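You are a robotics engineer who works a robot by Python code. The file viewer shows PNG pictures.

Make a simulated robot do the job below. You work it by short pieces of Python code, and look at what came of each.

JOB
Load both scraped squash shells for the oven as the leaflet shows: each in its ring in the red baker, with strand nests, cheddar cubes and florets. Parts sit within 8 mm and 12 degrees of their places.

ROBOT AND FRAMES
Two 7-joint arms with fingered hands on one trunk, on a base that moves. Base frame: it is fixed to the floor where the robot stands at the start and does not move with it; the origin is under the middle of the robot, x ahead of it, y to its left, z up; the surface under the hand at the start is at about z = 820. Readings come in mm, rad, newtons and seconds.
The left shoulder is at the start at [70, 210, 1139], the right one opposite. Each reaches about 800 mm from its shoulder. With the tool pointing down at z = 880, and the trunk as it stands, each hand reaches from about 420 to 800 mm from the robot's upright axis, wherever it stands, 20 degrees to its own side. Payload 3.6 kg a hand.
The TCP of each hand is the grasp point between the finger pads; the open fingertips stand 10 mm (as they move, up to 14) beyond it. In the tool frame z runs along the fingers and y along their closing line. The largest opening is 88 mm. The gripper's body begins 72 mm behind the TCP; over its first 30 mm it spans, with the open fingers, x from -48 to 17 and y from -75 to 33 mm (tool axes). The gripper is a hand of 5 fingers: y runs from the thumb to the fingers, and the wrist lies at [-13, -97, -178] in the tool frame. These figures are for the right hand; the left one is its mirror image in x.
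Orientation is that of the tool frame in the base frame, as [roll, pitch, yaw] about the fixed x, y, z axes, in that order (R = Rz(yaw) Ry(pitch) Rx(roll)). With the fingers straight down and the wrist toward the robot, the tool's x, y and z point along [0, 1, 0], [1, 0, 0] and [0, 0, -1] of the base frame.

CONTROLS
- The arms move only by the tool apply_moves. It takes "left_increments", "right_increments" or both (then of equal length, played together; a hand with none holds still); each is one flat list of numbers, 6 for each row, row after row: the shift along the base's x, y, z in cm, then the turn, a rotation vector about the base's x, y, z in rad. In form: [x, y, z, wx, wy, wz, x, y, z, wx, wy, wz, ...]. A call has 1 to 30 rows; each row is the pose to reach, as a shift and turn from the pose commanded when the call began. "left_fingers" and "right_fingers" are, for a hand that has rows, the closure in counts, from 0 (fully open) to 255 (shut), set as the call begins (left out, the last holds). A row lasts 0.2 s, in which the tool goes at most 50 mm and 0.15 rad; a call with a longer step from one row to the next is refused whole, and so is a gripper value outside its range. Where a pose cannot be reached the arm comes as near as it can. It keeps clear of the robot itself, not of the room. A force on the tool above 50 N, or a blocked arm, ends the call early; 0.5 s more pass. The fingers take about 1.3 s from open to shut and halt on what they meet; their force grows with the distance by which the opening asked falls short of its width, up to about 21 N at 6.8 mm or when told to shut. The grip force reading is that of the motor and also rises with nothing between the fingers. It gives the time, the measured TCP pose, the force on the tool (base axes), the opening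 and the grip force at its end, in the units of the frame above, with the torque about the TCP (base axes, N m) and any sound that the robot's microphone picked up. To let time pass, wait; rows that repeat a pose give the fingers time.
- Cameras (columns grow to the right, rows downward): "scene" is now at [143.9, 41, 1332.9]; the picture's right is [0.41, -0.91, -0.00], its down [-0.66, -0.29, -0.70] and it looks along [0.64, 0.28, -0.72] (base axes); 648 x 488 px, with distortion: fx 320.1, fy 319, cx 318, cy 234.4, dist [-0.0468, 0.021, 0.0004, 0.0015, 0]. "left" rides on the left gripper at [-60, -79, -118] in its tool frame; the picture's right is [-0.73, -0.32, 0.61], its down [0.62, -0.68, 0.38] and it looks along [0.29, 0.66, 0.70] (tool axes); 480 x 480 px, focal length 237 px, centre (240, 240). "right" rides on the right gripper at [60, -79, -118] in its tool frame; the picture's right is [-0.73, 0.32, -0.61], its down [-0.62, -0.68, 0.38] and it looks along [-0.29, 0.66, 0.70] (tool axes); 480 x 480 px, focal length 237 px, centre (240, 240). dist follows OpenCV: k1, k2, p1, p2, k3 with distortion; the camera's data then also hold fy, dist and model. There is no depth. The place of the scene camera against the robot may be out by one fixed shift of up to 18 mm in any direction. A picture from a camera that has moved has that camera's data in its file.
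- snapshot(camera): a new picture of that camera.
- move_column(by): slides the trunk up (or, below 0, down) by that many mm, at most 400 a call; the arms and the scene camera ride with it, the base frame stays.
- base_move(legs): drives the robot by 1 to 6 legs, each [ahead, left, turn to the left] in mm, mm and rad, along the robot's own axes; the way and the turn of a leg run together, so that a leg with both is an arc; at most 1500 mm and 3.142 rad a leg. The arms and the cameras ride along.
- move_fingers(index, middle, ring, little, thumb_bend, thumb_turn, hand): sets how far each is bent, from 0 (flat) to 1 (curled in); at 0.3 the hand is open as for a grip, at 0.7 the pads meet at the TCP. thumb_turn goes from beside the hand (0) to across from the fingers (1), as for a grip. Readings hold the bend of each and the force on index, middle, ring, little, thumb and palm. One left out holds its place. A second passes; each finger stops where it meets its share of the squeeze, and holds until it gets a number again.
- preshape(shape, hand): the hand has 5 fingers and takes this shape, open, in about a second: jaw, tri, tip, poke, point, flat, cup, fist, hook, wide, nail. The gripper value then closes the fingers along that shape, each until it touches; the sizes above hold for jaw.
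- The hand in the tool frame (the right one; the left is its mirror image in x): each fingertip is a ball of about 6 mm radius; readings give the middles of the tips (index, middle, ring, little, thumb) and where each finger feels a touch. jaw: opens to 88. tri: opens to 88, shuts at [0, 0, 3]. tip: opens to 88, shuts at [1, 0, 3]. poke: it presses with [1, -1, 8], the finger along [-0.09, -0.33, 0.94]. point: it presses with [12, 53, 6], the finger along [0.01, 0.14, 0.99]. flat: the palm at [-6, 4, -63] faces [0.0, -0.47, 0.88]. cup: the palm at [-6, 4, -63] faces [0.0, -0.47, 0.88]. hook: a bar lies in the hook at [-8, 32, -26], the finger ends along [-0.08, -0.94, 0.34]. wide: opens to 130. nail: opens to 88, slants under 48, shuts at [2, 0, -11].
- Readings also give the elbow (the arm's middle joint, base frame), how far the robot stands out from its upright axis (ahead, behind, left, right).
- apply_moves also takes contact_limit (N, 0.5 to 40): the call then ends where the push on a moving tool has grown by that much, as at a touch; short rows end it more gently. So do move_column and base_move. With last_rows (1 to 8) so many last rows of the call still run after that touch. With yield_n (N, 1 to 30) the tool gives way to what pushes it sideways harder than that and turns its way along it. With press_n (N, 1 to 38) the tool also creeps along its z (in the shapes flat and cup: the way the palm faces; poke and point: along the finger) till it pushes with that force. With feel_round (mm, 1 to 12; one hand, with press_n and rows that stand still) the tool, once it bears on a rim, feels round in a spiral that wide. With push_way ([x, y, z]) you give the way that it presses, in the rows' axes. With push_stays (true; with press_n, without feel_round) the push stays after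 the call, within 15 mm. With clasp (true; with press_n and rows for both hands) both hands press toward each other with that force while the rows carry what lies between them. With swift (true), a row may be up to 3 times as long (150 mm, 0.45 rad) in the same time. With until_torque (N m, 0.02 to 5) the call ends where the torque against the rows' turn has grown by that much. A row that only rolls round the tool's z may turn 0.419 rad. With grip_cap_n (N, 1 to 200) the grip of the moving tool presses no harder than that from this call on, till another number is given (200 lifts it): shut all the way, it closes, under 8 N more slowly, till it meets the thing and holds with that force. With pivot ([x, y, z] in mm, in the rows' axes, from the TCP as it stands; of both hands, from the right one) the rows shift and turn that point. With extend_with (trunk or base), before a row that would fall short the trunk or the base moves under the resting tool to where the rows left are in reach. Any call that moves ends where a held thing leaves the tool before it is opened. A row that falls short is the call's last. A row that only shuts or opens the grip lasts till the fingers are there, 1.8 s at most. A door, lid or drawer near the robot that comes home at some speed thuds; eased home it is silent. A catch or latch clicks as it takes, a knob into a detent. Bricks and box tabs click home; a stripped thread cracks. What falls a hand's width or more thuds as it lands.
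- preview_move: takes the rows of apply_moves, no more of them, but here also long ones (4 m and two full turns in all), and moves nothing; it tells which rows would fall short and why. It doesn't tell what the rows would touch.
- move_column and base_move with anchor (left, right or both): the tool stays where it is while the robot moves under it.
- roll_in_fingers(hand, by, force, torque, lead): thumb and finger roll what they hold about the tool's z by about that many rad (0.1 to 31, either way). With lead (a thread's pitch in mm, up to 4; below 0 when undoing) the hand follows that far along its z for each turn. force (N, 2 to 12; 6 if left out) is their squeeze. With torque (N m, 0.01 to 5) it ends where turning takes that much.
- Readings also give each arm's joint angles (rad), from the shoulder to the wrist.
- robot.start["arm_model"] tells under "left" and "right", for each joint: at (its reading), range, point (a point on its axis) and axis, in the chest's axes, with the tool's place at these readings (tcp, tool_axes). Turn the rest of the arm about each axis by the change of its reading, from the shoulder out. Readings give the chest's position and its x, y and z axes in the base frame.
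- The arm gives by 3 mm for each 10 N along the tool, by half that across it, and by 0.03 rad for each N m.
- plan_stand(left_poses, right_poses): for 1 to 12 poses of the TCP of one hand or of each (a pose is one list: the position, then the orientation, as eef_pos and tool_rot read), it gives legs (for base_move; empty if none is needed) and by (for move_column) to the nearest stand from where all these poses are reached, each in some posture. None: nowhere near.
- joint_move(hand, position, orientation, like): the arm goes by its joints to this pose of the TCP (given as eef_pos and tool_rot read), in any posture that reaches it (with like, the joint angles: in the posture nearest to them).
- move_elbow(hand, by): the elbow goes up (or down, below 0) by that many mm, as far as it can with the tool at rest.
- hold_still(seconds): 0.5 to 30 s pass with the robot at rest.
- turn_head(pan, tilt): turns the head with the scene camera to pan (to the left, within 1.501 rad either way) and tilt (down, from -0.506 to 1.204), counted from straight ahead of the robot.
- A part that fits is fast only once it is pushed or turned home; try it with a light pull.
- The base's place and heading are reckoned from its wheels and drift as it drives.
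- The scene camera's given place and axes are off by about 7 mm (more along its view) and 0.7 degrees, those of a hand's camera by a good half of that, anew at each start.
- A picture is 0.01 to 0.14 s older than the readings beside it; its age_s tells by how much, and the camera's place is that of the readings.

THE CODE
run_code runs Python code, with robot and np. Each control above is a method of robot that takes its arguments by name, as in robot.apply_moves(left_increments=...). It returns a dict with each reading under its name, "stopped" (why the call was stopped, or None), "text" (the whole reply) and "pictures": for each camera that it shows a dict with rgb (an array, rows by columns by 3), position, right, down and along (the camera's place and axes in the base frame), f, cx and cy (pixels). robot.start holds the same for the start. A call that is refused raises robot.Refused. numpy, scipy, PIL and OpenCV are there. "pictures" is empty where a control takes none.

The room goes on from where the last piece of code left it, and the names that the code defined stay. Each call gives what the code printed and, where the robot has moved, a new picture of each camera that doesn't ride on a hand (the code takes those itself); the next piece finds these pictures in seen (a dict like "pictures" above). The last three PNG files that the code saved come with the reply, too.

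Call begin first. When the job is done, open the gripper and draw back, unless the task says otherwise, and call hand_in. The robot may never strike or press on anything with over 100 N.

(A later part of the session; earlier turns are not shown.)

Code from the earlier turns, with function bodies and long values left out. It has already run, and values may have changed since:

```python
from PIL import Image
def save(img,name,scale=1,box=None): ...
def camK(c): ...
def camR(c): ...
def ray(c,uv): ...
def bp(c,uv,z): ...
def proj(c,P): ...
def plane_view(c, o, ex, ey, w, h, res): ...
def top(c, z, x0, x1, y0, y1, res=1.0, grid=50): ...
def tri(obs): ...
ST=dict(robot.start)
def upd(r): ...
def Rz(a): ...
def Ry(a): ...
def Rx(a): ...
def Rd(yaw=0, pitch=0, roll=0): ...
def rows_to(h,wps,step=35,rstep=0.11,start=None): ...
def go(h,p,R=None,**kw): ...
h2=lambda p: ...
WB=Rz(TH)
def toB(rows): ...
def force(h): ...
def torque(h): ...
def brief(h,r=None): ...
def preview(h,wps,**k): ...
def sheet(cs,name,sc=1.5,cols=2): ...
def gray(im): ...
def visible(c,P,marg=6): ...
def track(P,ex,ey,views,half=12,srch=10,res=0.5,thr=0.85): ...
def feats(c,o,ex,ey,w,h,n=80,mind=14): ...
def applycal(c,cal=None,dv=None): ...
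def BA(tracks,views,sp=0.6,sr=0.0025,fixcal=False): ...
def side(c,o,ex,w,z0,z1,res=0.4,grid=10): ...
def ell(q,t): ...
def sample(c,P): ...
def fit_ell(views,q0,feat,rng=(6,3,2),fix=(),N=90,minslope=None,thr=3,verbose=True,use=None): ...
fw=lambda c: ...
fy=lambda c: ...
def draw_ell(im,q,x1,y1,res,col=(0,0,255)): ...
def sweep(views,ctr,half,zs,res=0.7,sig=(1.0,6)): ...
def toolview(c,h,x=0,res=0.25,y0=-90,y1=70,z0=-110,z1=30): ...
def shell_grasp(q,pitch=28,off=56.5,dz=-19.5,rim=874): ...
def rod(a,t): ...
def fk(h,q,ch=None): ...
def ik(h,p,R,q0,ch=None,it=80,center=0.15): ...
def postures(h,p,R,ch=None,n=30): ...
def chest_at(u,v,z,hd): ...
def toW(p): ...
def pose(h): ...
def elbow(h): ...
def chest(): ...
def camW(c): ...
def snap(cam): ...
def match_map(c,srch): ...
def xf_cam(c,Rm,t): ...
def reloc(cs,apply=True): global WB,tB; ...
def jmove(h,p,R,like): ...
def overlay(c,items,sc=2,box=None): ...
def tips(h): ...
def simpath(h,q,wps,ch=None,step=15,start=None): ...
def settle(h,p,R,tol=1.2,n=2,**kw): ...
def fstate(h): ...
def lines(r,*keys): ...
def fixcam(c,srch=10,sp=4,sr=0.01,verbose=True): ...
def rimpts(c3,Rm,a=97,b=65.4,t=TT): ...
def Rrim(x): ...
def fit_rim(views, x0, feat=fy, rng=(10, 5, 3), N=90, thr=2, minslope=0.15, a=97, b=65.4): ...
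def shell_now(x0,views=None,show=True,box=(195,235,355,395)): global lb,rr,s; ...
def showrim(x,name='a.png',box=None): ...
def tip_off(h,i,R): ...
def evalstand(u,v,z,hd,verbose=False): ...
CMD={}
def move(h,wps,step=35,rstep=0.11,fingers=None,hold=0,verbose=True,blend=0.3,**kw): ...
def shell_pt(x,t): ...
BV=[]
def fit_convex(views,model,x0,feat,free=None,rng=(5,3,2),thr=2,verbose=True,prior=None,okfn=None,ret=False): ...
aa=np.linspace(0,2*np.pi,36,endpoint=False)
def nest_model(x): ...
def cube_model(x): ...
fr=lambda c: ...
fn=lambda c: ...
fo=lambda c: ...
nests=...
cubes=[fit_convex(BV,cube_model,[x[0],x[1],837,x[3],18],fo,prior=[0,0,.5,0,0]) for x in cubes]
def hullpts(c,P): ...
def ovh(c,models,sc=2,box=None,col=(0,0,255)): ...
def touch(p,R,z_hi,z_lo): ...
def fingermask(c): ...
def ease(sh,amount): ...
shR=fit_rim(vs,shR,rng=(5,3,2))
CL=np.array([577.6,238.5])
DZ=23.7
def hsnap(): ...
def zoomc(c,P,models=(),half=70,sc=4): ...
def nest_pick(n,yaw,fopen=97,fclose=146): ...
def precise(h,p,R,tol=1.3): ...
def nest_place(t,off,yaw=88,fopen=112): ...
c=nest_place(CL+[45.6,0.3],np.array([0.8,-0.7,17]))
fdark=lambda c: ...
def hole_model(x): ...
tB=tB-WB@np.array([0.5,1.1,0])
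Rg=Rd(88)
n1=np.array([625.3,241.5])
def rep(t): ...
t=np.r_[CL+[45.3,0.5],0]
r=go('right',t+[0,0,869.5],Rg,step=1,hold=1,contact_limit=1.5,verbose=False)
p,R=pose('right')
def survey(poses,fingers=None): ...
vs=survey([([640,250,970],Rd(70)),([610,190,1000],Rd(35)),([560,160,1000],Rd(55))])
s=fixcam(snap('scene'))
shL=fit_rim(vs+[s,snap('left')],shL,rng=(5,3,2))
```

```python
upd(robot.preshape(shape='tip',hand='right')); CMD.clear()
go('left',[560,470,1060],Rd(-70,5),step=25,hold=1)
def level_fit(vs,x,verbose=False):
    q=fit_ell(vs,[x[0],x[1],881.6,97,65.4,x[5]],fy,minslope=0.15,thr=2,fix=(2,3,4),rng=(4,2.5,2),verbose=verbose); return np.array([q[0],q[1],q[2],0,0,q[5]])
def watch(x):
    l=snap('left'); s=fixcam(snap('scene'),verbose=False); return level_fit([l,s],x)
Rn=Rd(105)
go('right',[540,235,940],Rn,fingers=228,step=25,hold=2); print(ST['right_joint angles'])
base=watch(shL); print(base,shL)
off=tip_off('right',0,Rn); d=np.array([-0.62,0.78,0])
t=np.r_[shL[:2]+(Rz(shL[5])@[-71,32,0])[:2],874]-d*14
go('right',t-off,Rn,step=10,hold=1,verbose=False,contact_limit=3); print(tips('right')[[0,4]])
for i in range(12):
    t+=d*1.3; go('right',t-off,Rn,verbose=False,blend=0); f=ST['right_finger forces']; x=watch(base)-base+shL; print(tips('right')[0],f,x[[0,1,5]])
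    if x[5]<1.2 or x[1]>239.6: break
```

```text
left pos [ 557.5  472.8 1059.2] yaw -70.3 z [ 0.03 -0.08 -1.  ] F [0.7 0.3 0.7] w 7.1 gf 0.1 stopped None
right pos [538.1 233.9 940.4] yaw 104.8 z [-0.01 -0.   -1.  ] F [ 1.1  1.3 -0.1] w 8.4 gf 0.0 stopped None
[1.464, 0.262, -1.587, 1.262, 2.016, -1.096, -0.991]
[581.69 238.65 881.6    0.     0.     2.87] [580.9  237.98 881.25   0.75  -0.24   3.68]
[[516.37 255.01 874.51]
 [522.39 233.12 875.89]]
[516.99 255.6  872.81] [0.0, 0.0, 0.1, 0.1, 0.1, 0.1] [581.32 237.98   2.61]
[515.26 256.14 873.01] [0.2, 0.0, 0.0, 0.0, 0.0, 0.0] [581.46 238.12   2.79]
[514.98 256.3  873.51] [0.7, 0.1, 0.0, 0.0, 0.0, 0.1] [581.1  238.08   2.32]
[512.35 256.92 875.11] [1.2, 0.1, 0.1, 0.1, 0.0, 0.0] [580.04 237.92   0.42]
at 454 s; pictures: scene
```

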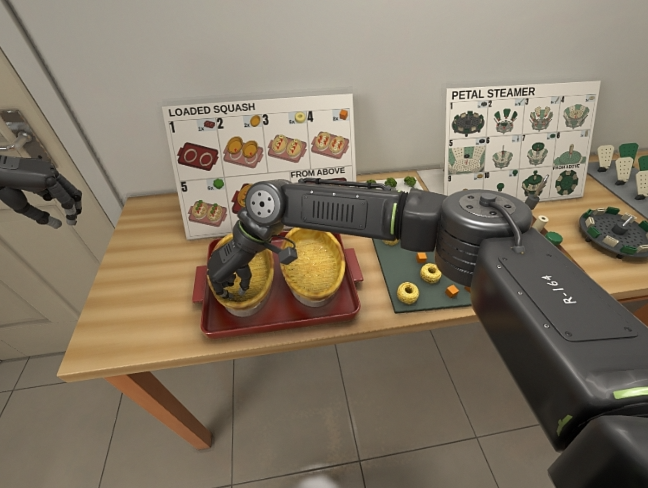

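```python
Rn=Rd(90); t=np.array([519,238.5,877.])
go('right',t+[4,3,0],Rn,step=4,hold=1,verbose=False); go('right',t,Rn,step=4,hold=1,verbose=False)
for i in range(14):
    t[0]-=1.3; go('right',t,Rn,verbose=False,blend=0); f=ST['right_finger forces']; x=watch(base)-base+shL; print(pose('right')[0],f,x[[0,1,5]])
    if x[0]<577.6 or abs(x[5])>2.5: break
move('right',[(t+[8,0,0],Rn),(t+[8,0,55],Rn)],step=10,verbose=False)
vs=survey([([560,160,1000],Rd(55)),([610,190,1000],Rd(35)),([670,280,970],Rd(70))],fingers=0)
fit_convex(vs,hole_model,[618,239,875,7.5],fdark,rng=(4,2,2),thr=2)
s=fixcam(snap('scene'))
shL=fit_rim(vs+[s,snap('left')],[577.5,238,881.5,0,0,0.5],rng=(5,3,2))
```

```text
[517.7  237.98 876.9 ] [0.1, 0.0, 0.1, 0.1, 0.0, 0.0] [579.5  237.47   0.59]
[516.86 237.33 878.7 ] [0.0, 0.0, 0.0, 0.0, 0.1, 0.0] [579.95 237.45   0.48]
[516.86 238.35 876.7 ] [0.0, 0.0, 0.0, 0.1, 0.0, 0.0] [580.25 237.37  -0.17]
[514.02 237.89 877.4 ] [0.0, 0.0, 0.0, 0.0, 0.2, 0.1] [579.89 237.37   0.23]
[513.52 238.49 878.1 ] [0.0, 0.1, 0.0, 0.0, 0.0, 0.0] [579.72 237.46   0.43]
[510.66 237.42 877.3 ] [0.1, 0.0, 0.0, 0.0, 0.0, 0.0] [579.71 237.4    0.66]
[511.19 237.52 876.6 ] [0.0, 0.0, 0.0, 0.1, 0.0, 0.0] [579.61 237.39   0.2 ]
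[508.3  239.41 878.5 ] [0.1, 0.0, 0.0, 0.0, 0.0, 0.0] [580.05 237.41   0.09]
[507.21 238.5  877.2 ] [0.0, 0.0, 0.1, 0.0, 0.0, 0.0] [579.97 237.47  -0.32]
[505.03 238.31 878.2 ] [0.2, 0.1, 0.0, 0.1, 0.1, 0.1] [580.   237.47  -0.04]
[504.54 238.41 878.4 ] [0.8, 0.0, 0.0, 0.0, 0.2, 0.0] [579.87 237.45   0.09]
[503.58 238.19 878.2 ] [1.1, 0.0, 0.0, 0.0, 0.1, 0.0] [578.18 237.7   -0.48]
[501.93 239.12 876.5 ] [1.3, 0.1, 0.1, 0.0, 0.3, 0.0] [577.31 237.75  -0.85]
[615.61 237.01 875.83   6.5 ] [36, 36, 33] med 0.36
fixcam scene 33 [ 0.43 -0.42 -1.24] [-0.18 -0.19 -0.27]
rim [576.67 237.97 881.02   0.87   0.01   0.62] [65, 69, 45, 57, 42] med 0.45
at 477 s; pictures: scene
```

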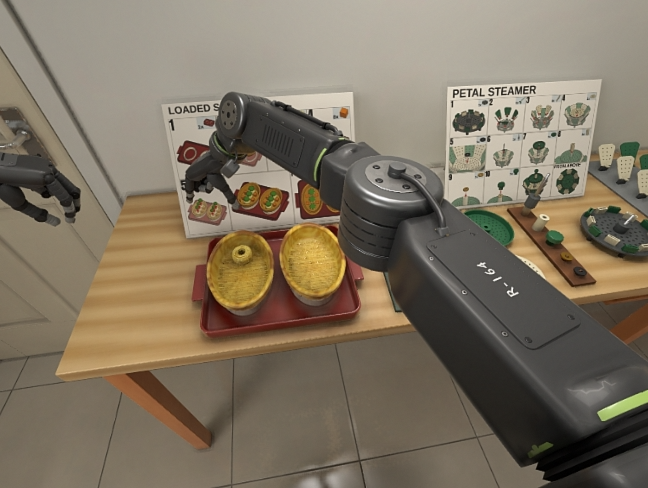

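```python
CL=np.array([576.6,238.1])
a=[top(c,876,560,700,170,310,0.25,grid=10) for c in vs]
Rg=Rd(90); n1=np.array([615.8,237.2])
go('right',np.r_[n1,915],Rg,fingers=114,step=20,hold=2,verbose=False); rep(np.r_[n1,915])
c=hsnap(); x=fit_convex([c],hole_model,[n1[0],n1[1],875,7.3],fdark,rng=(4,2,2),thr=2,free=(0,1,3)); a.append(top(c,876,560,700,170,310,0.25,grid=10))
sheet(a,'a.png',cols=2); print(ST['right_fingertips'],ST['right_gripper_width'])
```

```text
err [-0.13  0.02 -0.7 ] cmd [-0.04  0.01 -0.21] F [-0.8  -0.96  0.6 ] chest z 1176.0
[616.73 237.93 875.     7.45] [36] med 0.26
[[-0.5, 30.3, 4.4], [-6.6, -3.3, -38.6], [-20.4, -5.1, -45.4], [-30.4, -7.1, -51.8], [-0.1, -30.6, 3.2]] 48.5
at 481 s; pictures: scene, a.png
```

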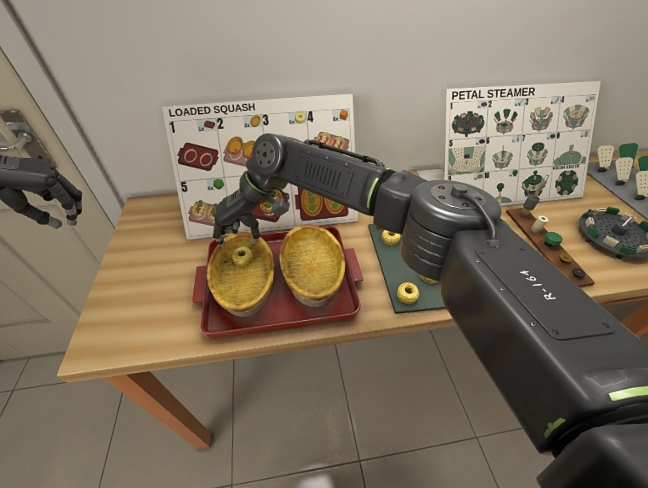

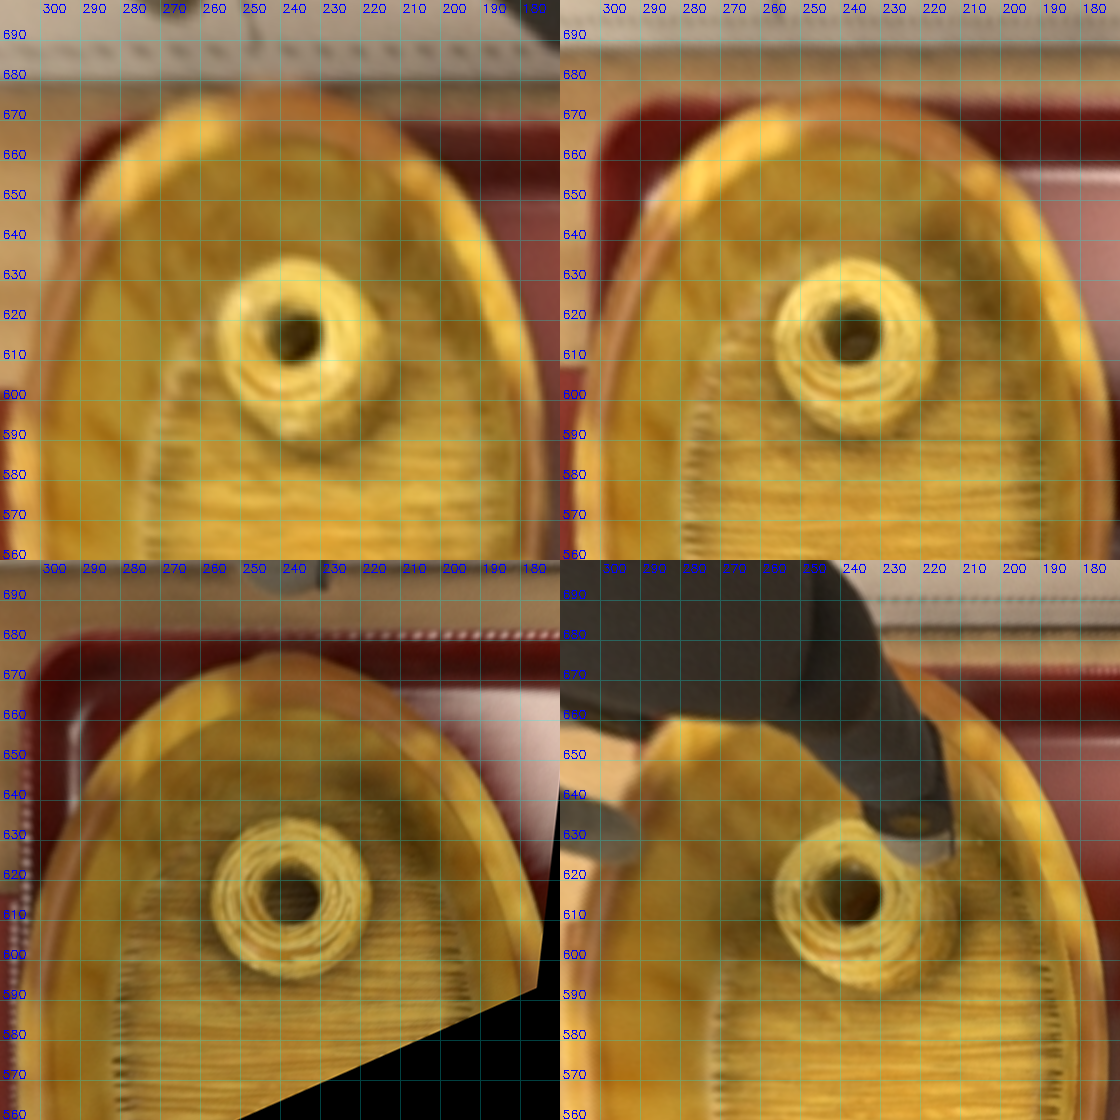

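```python
n1=np.array([616.1,237.5]); ZN=872.3
r=go('right',np.r_[n1,ZN],Rg,step=6,hold=2,verbose=False,contact_limit=2); rep(np.r_[n1,ZN]); fstate('right'); lines(r,'right_touch','stopped')
r=go('right',None,None,fingers=157,hold=4,verbose=False); fstate('right'); lines(r,'right_touch'); c=hsnap(); ims=[zoomc(c,np.r_[n1,866])]
t=np.r_[CL+[45.3,0.3],0]
r=move('right',[(np.r_[n1,ZN+3],Rg),(t+[0,0,ZN+3],Rg)],step=2,hold=2,verbose=False); rep(t+[0,0,ZN+3]); fstate('right'); c=hsnap(); ims.append(zoomc(c,np.r_[n1,866]))
r=go('right',t+[0,0,ZN-0.5],Rg,step=1,hold=1,contact_limit=1.5,verbose=False); rep(t+[0,0,ZN]); lines(r,'right_touch','stopped')
r=go('right',None,None,fingers=124,hold=3,verbose=False); fstate('right'); lines(r,'right_touch'); print(ST['right_fingertips'][0],ST['right_fingertips'][4])
go('right',t+[0,0,ZN+25],Rg,step=5,verbose=False); go('right',t+[0,0,920],Rg,step=15,hold=2,verbose=False)
c=hsnap(); x=fit_convex([c],hole_model,[t[0],t[1],875,7.3],fdark,rng=(4,2,2),thr=2,free=(0,1,3)); ims.append(top(c,876,560,700,170,310,0.25,grid=10))
sheet(ims,'a.png',cols=3); print(watch(shL))
```

```text
err [-1.28  0.6  -0.6 ] cmd [-0.38  0.18 -0.18] F [-0.34  0.88 -0.9 ] chest z 1176.0
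  w 48.5 gf 0.0 ff [0.1, 0.0, 0.1, 0.0, 0.0, 0.1] F [-0.34  0.88 -0.9 ] T [0.   0.01 0.  ]
[]
  w 34.3 gf 4.3 ff [5.0, 0.0, 0.0, 0.0, 5.2, 0.0] F [ 0.18 -0.14  0.5 ] T [-0.01 -0.04  0.01]
['right_touch: [[0.7, 18.9, 2.6], -, -, -, [0.5, -19.6, 3.4]]']
   err [ 0.02 -1.48 -1.  ] cmd [ 0.01 -0.44 -0.3 ] F [-0.36  0.78 -0.9 ] chest z 1176.0
  w 35.4 gf 4.0 ff [2.8, 0.0, 0.0, 0.0, 2.7, 0.0] F [-0.36  0.78 -0.9 ] T [-0.02  0.02 -0.02]
   err [-0.69  0.09 -0.2 ] cmd [-0.21  0.03 -0.41] F [-1.12  0.01 -1.  ] chest z 1176.0
['right_touch: [[-1.3, 19.5, 2.7], -, -, -, [0.5, -19.0, 2.8]]']
  w 45.0 gf 0.0 ff [0.1, 0.0, 0.0, 0.1, 0.0, 0.0] F [-0.19 -0.98 -0.5 ] T [-0.01  0.01  0.02]
[]
[0.3, 27.4, 3.2] [0.0, -29.1, 2.7]
[622.71 237.81 875.     7.01] [36] med 0.27
[576.54 239.1  881.6    0.     0.     0.01]
at 494 s; pictures: scene, a.png
```

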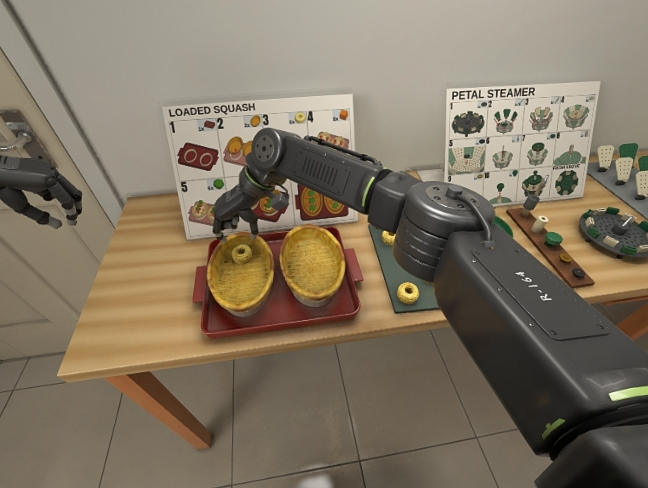

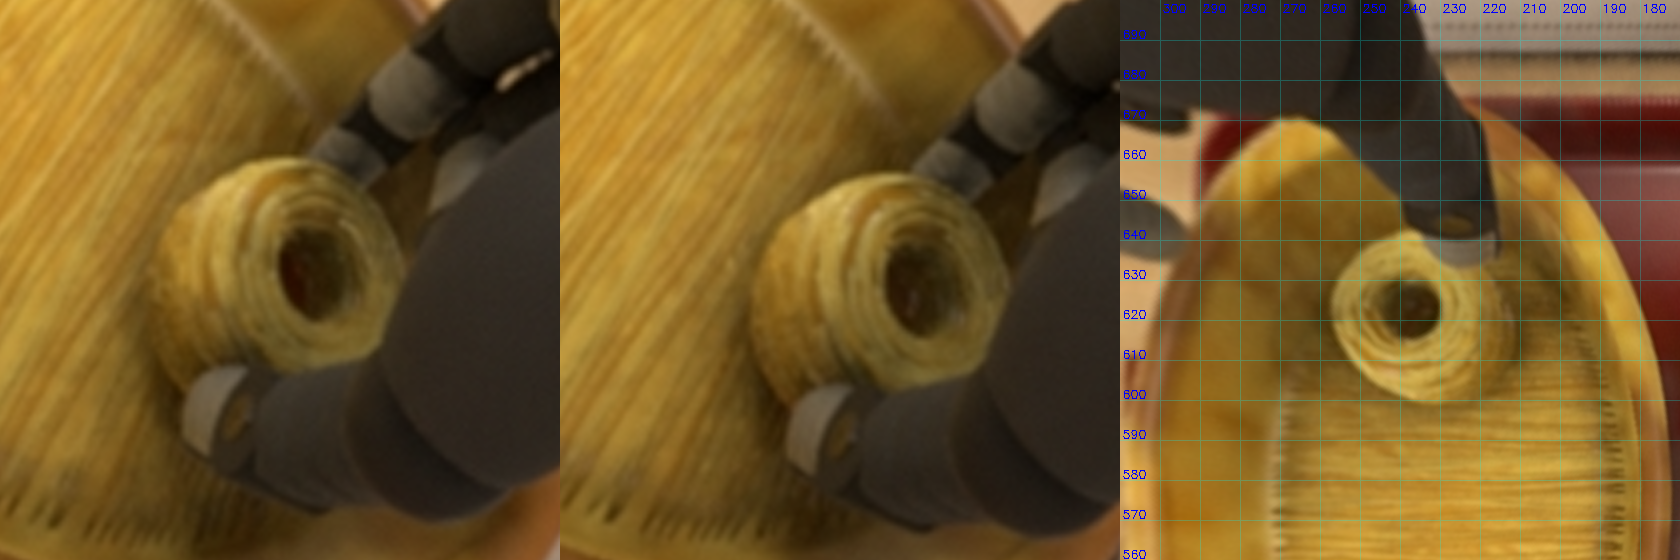

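```python
ZH=851.3; ZG=848.6
board_n={i:np.array(nests[i][:2]) for i in (0,2,3,4,5)}; board_c={i:np.array(c_) for i,c_ in enumerate(cubes)}
def clear_at(p,skip):
    d=[np.linalg.norm(p-v[:2])-20 for k,v in board_n.items() if ('n',k)!=skip]+[np.linalg.norm(p-v[:2])-12.5 for k,v in board_c.items() if ('c',k)!=skip]
    return min(d)-7.5
def best_yaw(p,skip,yaws,rad):
    sc=[(min(10,*[clear_at(p+sg*rad*np.array([np.cos(np.radians(y)),np.sin(np.radians(y))]),skip) for sg in(-1,1)])-0.02*abs(y-70),y) for y in yaws]
    print('yaw',max(sc)); return max(sc)[1]
def held_hole(zrel):
    c=hsnap(); p,R=pose('right'); x=fit_convex([c],hole_model,[p[0],p[1],p[2]+zrel,7.3],fdark,rng=(5,3,2),thr=2,free=(0,1,3))
    return R.T@(x[:3]-p),zoomc(c,p,[hole_model(x)])
def nest_pick(k):
    n=board_n[k]; Rg=Rd(best_yaw(n,('n',k),range(30,96,5),33)); p,_=pose('right')
    move('right',[([p[0],p[1],max(p[2],925)],None),([n[0],n[1],925],Rg),([n[0],n[1],890],Rg)],fingers=104,step=30,hold=2,verbose=False)
    c=hsnap(); x=fit_convex([c],hole_model,[n[0],n[1],ZH,7.3],fdark,rng=(5,3,2),thr=2,free=(0,1,3)); ims=[zoomc(c,x[:3],[hole_model(x)])]
    assert np.linalg.norm(x[:2]-n)<4 and 6<x[3]<8.5,'nest not where expected'
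    g=np.r_[(x[:2]+n)/2,ZG]
    r=go('right',g,Rg,step=6,hold=2,contact_limit=2.5,verbose=False); rep(g); assert not r['stopped']
    r=go('right',None,None,fingers=158,hold=4,verbose=False); fstate('right'); lines(r,'right_touch'); assert ST['right_gripper_width']>31 and max(ST['right_finger forces'])>1.5
    o0,im=held_hole(ZH-ZG); ims.append(im)
    r=go('right',g+[0,0,30],Rg,step=6,hold=1,verbose=False); fstate('right')
    o1,im=held_hole(ZH-ZG); ims.append(im); print('hole in tool',o0,o1); del board_n[k]
    return ims
def nest_place(t,ims,yaw=90):
    Rg=Rd(yaw); p,_=pose('right'); g=np.r_[t,0]
    move('right',[([p[0],p[1],928],None),(g+[0,0,928],Rg),(g+[0,0,905],Rg)],step=25,hold=2,verbose=False); fstate('right')
    o,im=held_hole(ZH-ZG); ims.append(im); print('hole in tool',o); assert np.abs(o[:2]).max()<4.5 and max(ST['right_finger forces'])>1
    g=g-np.r_[(Rg@o)[:2],0]*0.7
    r=go('right',g+[0,0,ZN+5],Rg,step=5,hold=2,contact_limit=2,verbose=False); rep(g+[0,0,ZN+5]); assert not r['stopped'],'early touch'
    r=go('right',g+[0,0,ZN-0.7],Rg,step=1,hold=1,contact_limit=1.5,verbose=False); rep(g+[0,0,ZN]); lines(r,'right_touch','stopped')
    r=go('right',None,None,fingers=124,hold=3,verbose=False); fstate('right'); lines(r,'right_touch')
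    go('right',g+[0,0,ZN+25],Rg,step=5,verbose=False); go('right',g+[0,0,922],Rg,step=15,hold=2,verbose=False)
    c=hsnap(); x=fit_convex([c],hole_model,[t[0],t[1],875,7.3],fdark,rng=(4,2,2),thr=2,free=(0,1,3)); print('placed error',x[:2]-t)
    ims.append(zoomc(c,x[:3],[hole_model(x)])); ims.append(top(c,876,t[0]-70,t[0]+70.01,t[1]-70,t[1]+70.01,0.25,grid=10)[:560,:560])
    sheet(ims,'a.png',cols=3); return x
ims=nest_pick(0); x=nest_place(CL+[-45.2,-0.2],ims)
```

```text
yaw (10.0, 70)
[489.48 -85.01 851.3    7.27] [36] med 0.19
   err [-0.23  1.47  1.7 ] cmd [-0.07  0.44  0.51] F [-0.27 -0.35  0.6 ] chest z 1178.2
  w 35.4 gf 5.6 ff [5.9, 0.0, 0.0, 0.0, 5.6, 0.0] F [ 0.61 -0.53  1.1 ] T [-0.02  0.02  0.03]
['right_touch: [[-0.9, 20.0, 2.3], -, -, -, [-1.5, -21.1, 2.3]]']
[487.26 -86.19 852.9    7.4 ] [36] med 0.17
  w 35.4 gf 5.9 ff [5.8, 0.0, 0.1, 0.1, 5.5, 0.0] F [ 0.47 -0.19 -1.1 ] T [-0.   -0.01  0.  ]
[489.23 -87.74 881.2    7.48] [36] med 0.30
hole in tool [ 0.8  -2.86 -2.71] [-0.25 -3.55 -2.71]
  w 36.0 gf 3.0 ff [3.0, 0.0, 0.0, 0.1, 3.0, 0.0] F [-0.12  0.43  0.4 ] T [ 0.01 -0.02 -0.03]
[531.57 236.58 907.8    7.34] [36] med 0.28
hole in tool [ 0.27 -1.71 -2.7 ]
   err [ 0.68 -0.59 -0.7 ] cmd [ 0.2  -0.18 -0.21] F [ 0.   -1.02  0.6 ] chest z 1174.4
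   err [0.33 0.19 1.2 ] cmd [0. 0. 0.] F [-0.33 -0.14  1.7 ] chest z 1174.4
['right_touch: [[-2.1, 20.8, 3.2], -, -, -, [-0.8, -20.2, 2.1]]', "stopped in row 7 (right hand): the force on the tool changed by as much as was asked; the commanded pose now lies on the row's line, as far along as the tool got"]
  w 44.7 gf 0.0 ff [0.0, 0.0, 0.1, 0.0, 0.0, 0.0] F [0.31 0.04 0.1 ] T [-0.02  0.   -0.03]
[]
[532.81 238.13 875.     7.48] [36] med 0.14
placed error [1.41 0.23]
at 516 s; pictures: scene, a.png
```

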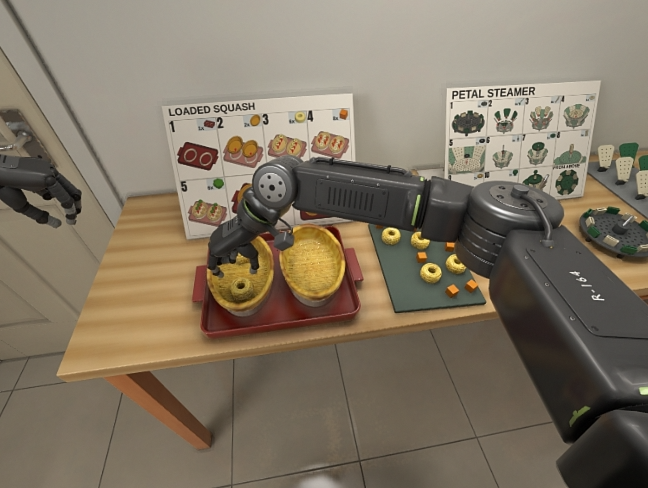

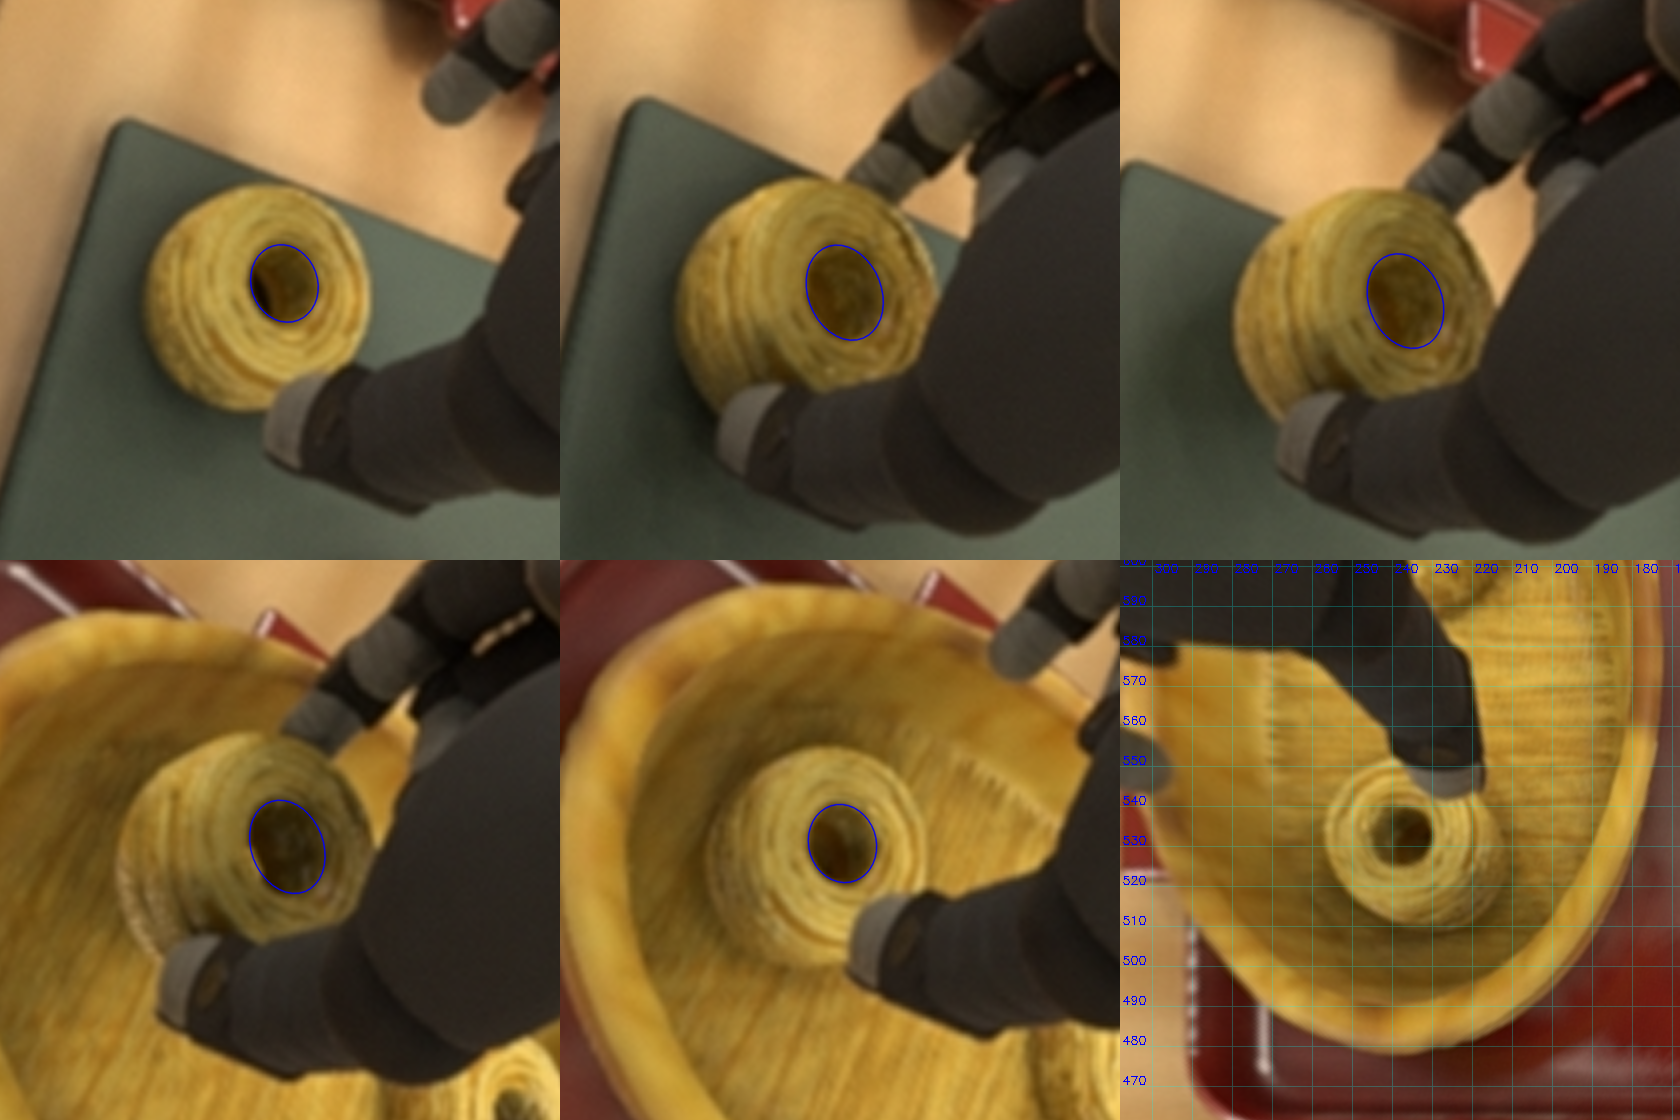

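```python
PN={'L0':np.array([532.8,238.1]),'L2':np.array([622.7,237.8])}
ims=nest_pick(2); x=nest_place(CL+[0.2,0],ims); PN['L1']=x[:2]
```

```text
yaw (10.0, 70)
[ 528.04 -150.08  851.3     7.38] [36] med 0.23
   err [ 1.17 -0.29 -0.  ] cmd [ 0.35 -0.09  0.  ] F [ 0.1  -0.02  0.1 ] chest z 1174.5
  w 35.2 gf 5.6 ff [5.8, 0.0, 0.0, 0.0, 5.7, 0.0] F [-1.31 -0.46 -0.5 ] T [ 0.02 -0.    0.01]
['right_touch: [[-1.1, 18.8, 3.0], -, -, -, [1.7, -21.5, 2.9]]']
[ 526.29 -150.04  851.2     7.53] [36] med 0.37
  w 34.2 gf 5.6 ff [5.4, 0.0, 0.1, 0.0, 5.3, 0.0] F [-0.96  0.29  0.  ] T [ 0.02  0.03 -0.02]
[ 526.87 -148.88  879.4     7.73] [36] med 0.31
hole in tool [ 3.03 -0.71 -2.71] [ 1.39  0.72 -2.71]
  w 35.2 gf 5.3 ff [5.8, 0.0, 0.0, 0.0, 5.7, 0.0] F [ 0.1   0.49 -0.6 ] T [ 0.01 -0.01 -0.02]
[576.27 238.57 908.2    7.34] [36] med 0.41
hole in tool [-0.02 -0.22 -2.7 ]
   err [ 0.05 -0.59 -0.9 ] cmd [ 0.01 -0.18 -0.27] F [-0.08  0.12 -0.4 ] chest z 1175.1
   err [-0.23  0.59  1.2 ] cmd [0. 0. 0.] F [ 0.14  0.18 -0.4 ] chest z 1175.1
['right_touch: [[-0.9, 19.8, 2.9], -, -, -, [0.8, -21.4, 2.4]]', "stopped in row 7 (right hand): the force on the tool changed by as much as was asked; the commanded pose now lies on the row's line, as far along as the tool got"]
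  w 45.7 gf 0.1 ff [0.1, 0.1, 0.0, 0.0, 0.0, 0.0] F [ 0.34 -0.37 -0.5 ] T [-0.    0.03  0.  ]
[]
[577.13 237.73 875.     7.57] [36] med 0.24
placed error [ 0.33 -0.37]
at 541 s; pictures: scene, a.png
```

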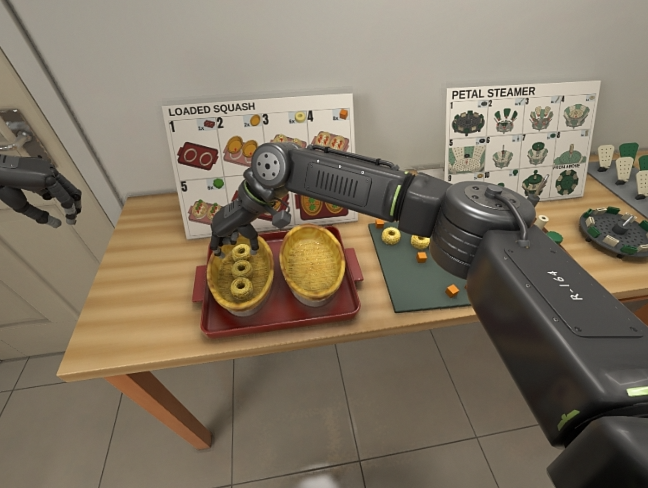

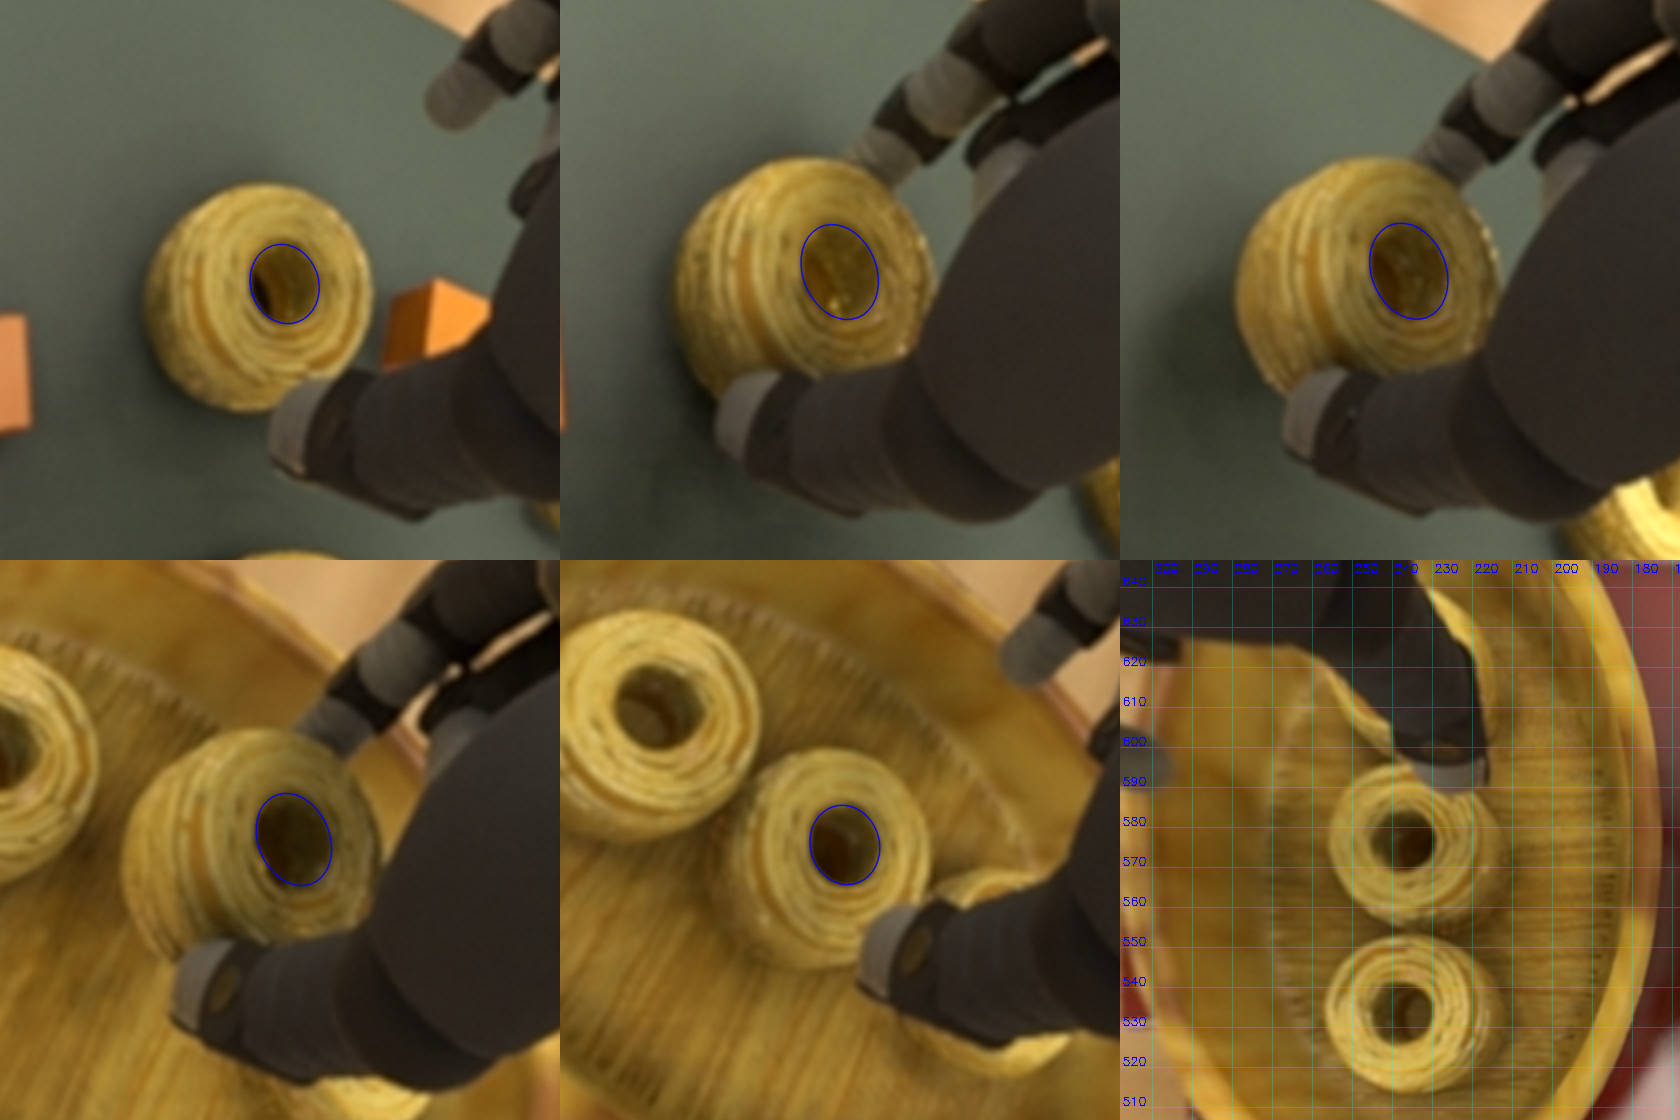

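```python
CR=np.array([577.6,95.7])
ims=nest_pick(3); print(watch(shR)); x=nest_place(CR+[45,0.3],ims); PN['R2']=x[:2]
```

```text
yaw (10.0, 70)
[ 542.93 -214.19  851.3     7.51] [36] med 0.22
   err [-0.79  0.06 -0.3 ] cmd [-0.24  0.02 -0.09] F [-0.63  0.43  0.  ] chest z 1174.2
  w 35.8 gf 5.7 ff [5.2, 0.0, 0.0, 0.0, 5.3, 0.0] F [0.43 0.63 0.1 ] T [ 0.02  0.01 -0.02]
['right_touch: [[-0.8, 20.0, 3.0], -, -, -, [1.3, -21.0, 1.4]]']
[ 543.37 -214.64  851.      7.51] [35] med 0.29
  w 35.6 gf 6.2 ff [5.2, 0.0, 0.1, 0.1, 5.3, 0.0] F [ 0.26 -0.25  0.4 ] T [0.02 0.01 0.01]
[ 542.11 -215.77  881.5     7.39] [36] med 0.17
hole in tool [-1.75  0.55 -2.7 ] [ 0.53 -0.6  -2.7 ]
[578.71  95.86 881.6    0.     0.    -0.56]
  w 35.3 gf 6.3 ff [5.1, 0.0, 0.0, 0.0, 5.1, 0.1] F [ 0.1  -0.02  0.1 ] T [0.02 0.02 0.04]
[624.32  95.52 907.6    7.47] [36] med 0.16
hole in tool [-0.21 -0.57 -2.7 ]
   err [-0.04 -1.19  0.4 ] cmd [-0.01 -0.36  0.12] F [-0.1   0.02 -0.4 ] chest z 1178.6
   err [-0.36  0.3   2.  ] cmd [0. 0. 0.] F [-0.45 -0.22  0.6 ] chest z 1178.6
['right_touch: [[-1.3, 18.3, 2.9], -, -, -, [1.8, -21.6, 3.1]]', "stopped in row 6 (right hand): the force on the tool changed by as much as was asked; the commanded pose now lies on the row's line, as far along as the tool got"]
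  w 45.6 gf 0.1 ff [0.0, 0.0, 0.1, 0.1, 0.1, 0.0] F [ 0.25  1.28 -0.1 ] T [-0.01  0.   -0.01]
[]
[621.97  96.32 875.     7.63] [36] med 0.24
placed error [-0.63  0.32]
at 564 s; pictures: scene, a.png
```

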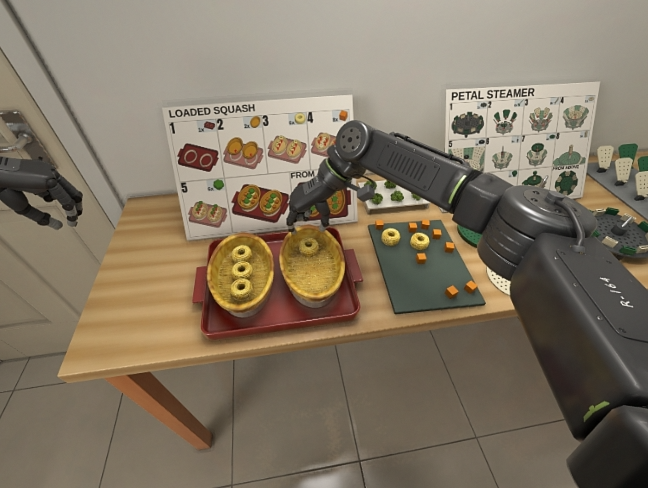

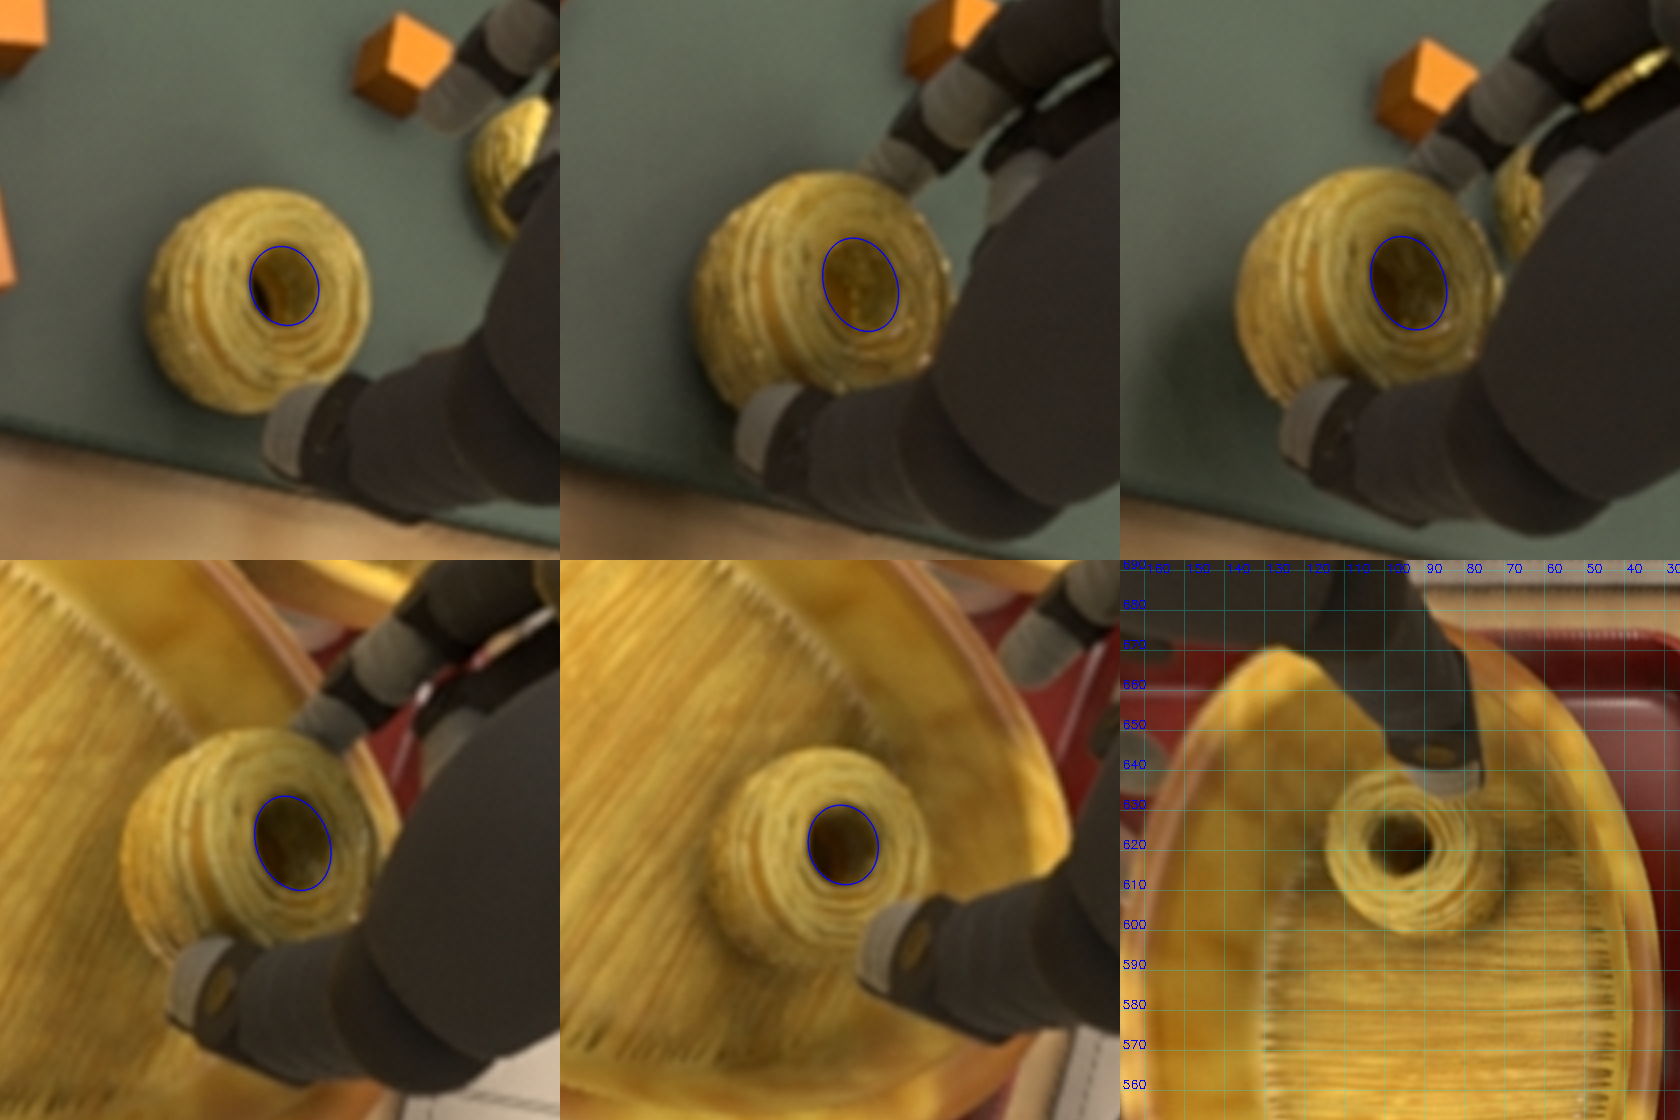

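```python
ims=nest_pick(5); x=nest_place(CR+[-44.8,-0.2],ims); PN['R0']=x[:2]; Image.open('a.png').save('b.png')
ims=nest_pick(4); x=nest_place(CR,ims); PN['R1']=x[:2]
```

```text
yaw (9.6, 90)
  !! off target by [-2.29  0.89 27.3 ]
  !! right hand out of reach, approached as far as the arm can: row 9 (row 9: joint 5, 6 at its end (1 is at the shoulder); short by 9.0 mm and 0.0 rad)
[ 645.65 -101.02  851.3     6.81] [36] med 0.29
  !! off target by [-3.51  1.29 33.2 ]
  !! right hand out of reach, approached as far as the arm can: row 7 (row 7: joint 5, 6 at its end (1 is at the shoulder); short by 6.0 mm and 0.0 rad)
   err [-3.51  1.29 33.2 ] cmd [-1.05  0.39  9.96] F [-0.85  0.37  0.  ] chest z 1177.5
  w 33.8 gf 0.1 ff [0.0, 0.0, 0.1, 0.0, 0.0, 0.0] F [-0.21 -0.57  0.  ] T [0.03 0.01 0.  ]
[]
Traceback (most recent call last):
  File "code86", line 2, in <module>
    ims=nest_pick(5); x=nest_place(CR+[-44.8,-0.2],ims); PN['R0']=x[:2]; Image.open('a.png').save('b.png')
  File "code83", line 20, in nest_pick
    r=go('right',None,None,fingers=158,hold=4,verbose=False); fstate('right'); lines(r,'right_touch'); assert ST['right_gripper_width']>31 and max(ST['right_finger forces'])>1.5
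                                                                                                              ^^^^^^^^^^^^^^^^^^^^^^^^^^^^^^^^^^^^^^^^^^^^^^^^^^^^^^^^^^^^^^^^^^^
AssertionError
at 571 s; pictures: scene
```

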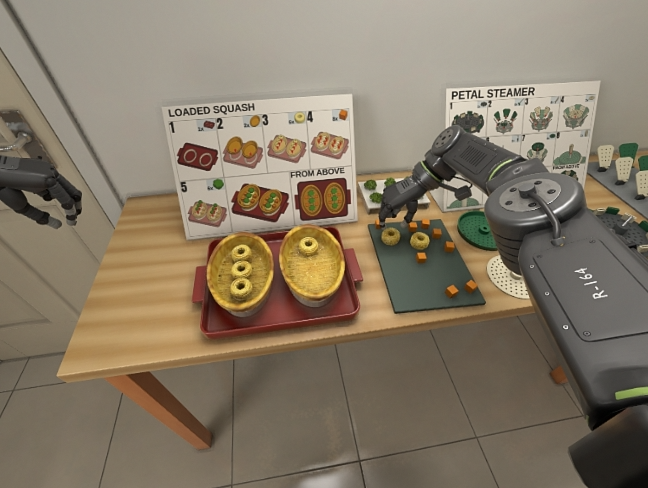

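```python
_move=move
def move(h,wps,**kw):
    r=_move(h,wps,**kw)
    if 'out of reach' in r['text']: CMD.pop(h,None); raise Exception('out of reach')
    return r
CMD.clear()
def reach_ok(wps):
    rows=toB(rows_to('right',wps,step=60,rstep=0.2)); return 'every row is in reach' in robot.preview_move(right_increments=rows.ravel().tolist())['text']
def best_yaw(p,skip,yaws,rad,pref=60,zg=838):
    sc=sorted([(min(8,*[clear_at(p+sg*rad*np.array([np.cos(np.radians(y)),np.sin(np.radians(y))]),skip) for sg in(-1,1)])-0.06*abs(y-pref),y) for y in yaws],reverse=True)
    for s_,y in sc:
        if reach_ok([([p[0],p[1],925],Rd(y)),([p[0],p[1],zg],Rd(y))]): print('yaw',y,'score %.1f'%s_); return y
    raise Exception('no yaw')
p,R=pose('right'); go('right',p+[-10,5,40],Rd(70),fingers=104,step=15)
ims=nest_pick(5); x=nest_place(CR+[-44.8,-0.2],ims); PN['R0']=x[:2]
```

```text
right pos [632.7 -95.9 922.4] yaw 70.2 z [-0.    0.01 -1.  ] F [ 0.2 -0.1 -0.3] w 50.8 gf 0.1 stopped None
yaw 55 score 7.7
[ 645.12 -101.34  851.3     6.74] [36] med 0.42
   err [ 0.11 -1.24 -0.  ] cmd [ 0.03 -0.37  0.  ] F [0.43 0.12 0.8 ] chest z 1172.1
  w 34.3 gf 5.6 ff [5.2, 0.0, 0.0, 0.1, 5.4, 0.0] F [ 0.39 -0.08  1.  ] T [-0.01  0.01 -0.02]
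['right_touch: [[-0.1, 19.2, 2.5], -, -, -, [-1.5, -19.8, 2.2]]']
[ 645.58 -100.94  851.1     8.22] [35] med 0.89
  w 34.6 gf 2.9 ff [5.1, 0.0, 0.0, 0.0, 5.0, 0.0] F [ 0.08 -0.12  0.2 ] T [ 0.    0.01 -0.04]
[ 645.81 -102.28  880.      6.75] [34] med 0.31
hole in tool [ 1.51  0.86 -2.7 ] [-0.1  -1.35 -2.69]
  w 35.4 gf 4.3 ff [2.4, 0.0, 0.1, 0.0, 2.4, 0.1] F [ 0.26 -0.25  0.2 ] T [-0.02  0.    0.  ]
[531.14  94.58 907.4    6.73] [35] med 0.34
hole in tool [ 1.83 -2.28 -2.7 ]
   err [-0.38 -0.18  0.3 ] cmd [-0.11 -0.05  0.09] F [0.55 0.71 0.  ] chest z 1172.5
   err [-0.81 -0.3   2.3 ] cmd [0. 0. 0.] F [-0.33 -0.14  0.  ] chest z 1172.4
['right_touch: [[0.0, 19.0, 2.8], -, -, -, [0.5, -19.5, 3.0]]', "stopped in row 7 (right hand): the force on the tool changed by as much as was asked; the commanded pose now lies on the row's line, as far along as the tool got"]
  w 45.5 gf 0.1 ff [0.0, 0.1, 0.0, 0.0, 0.1, 0.1] F [ 0.08  0.39 -0.7 ] T [-0.02  0.    0.01]
[]
[533.21  97.35 875.     7.65] [36] med 0.14
placed error [0.41 1.85]
at 593 s; pictures: scene, a.png
```

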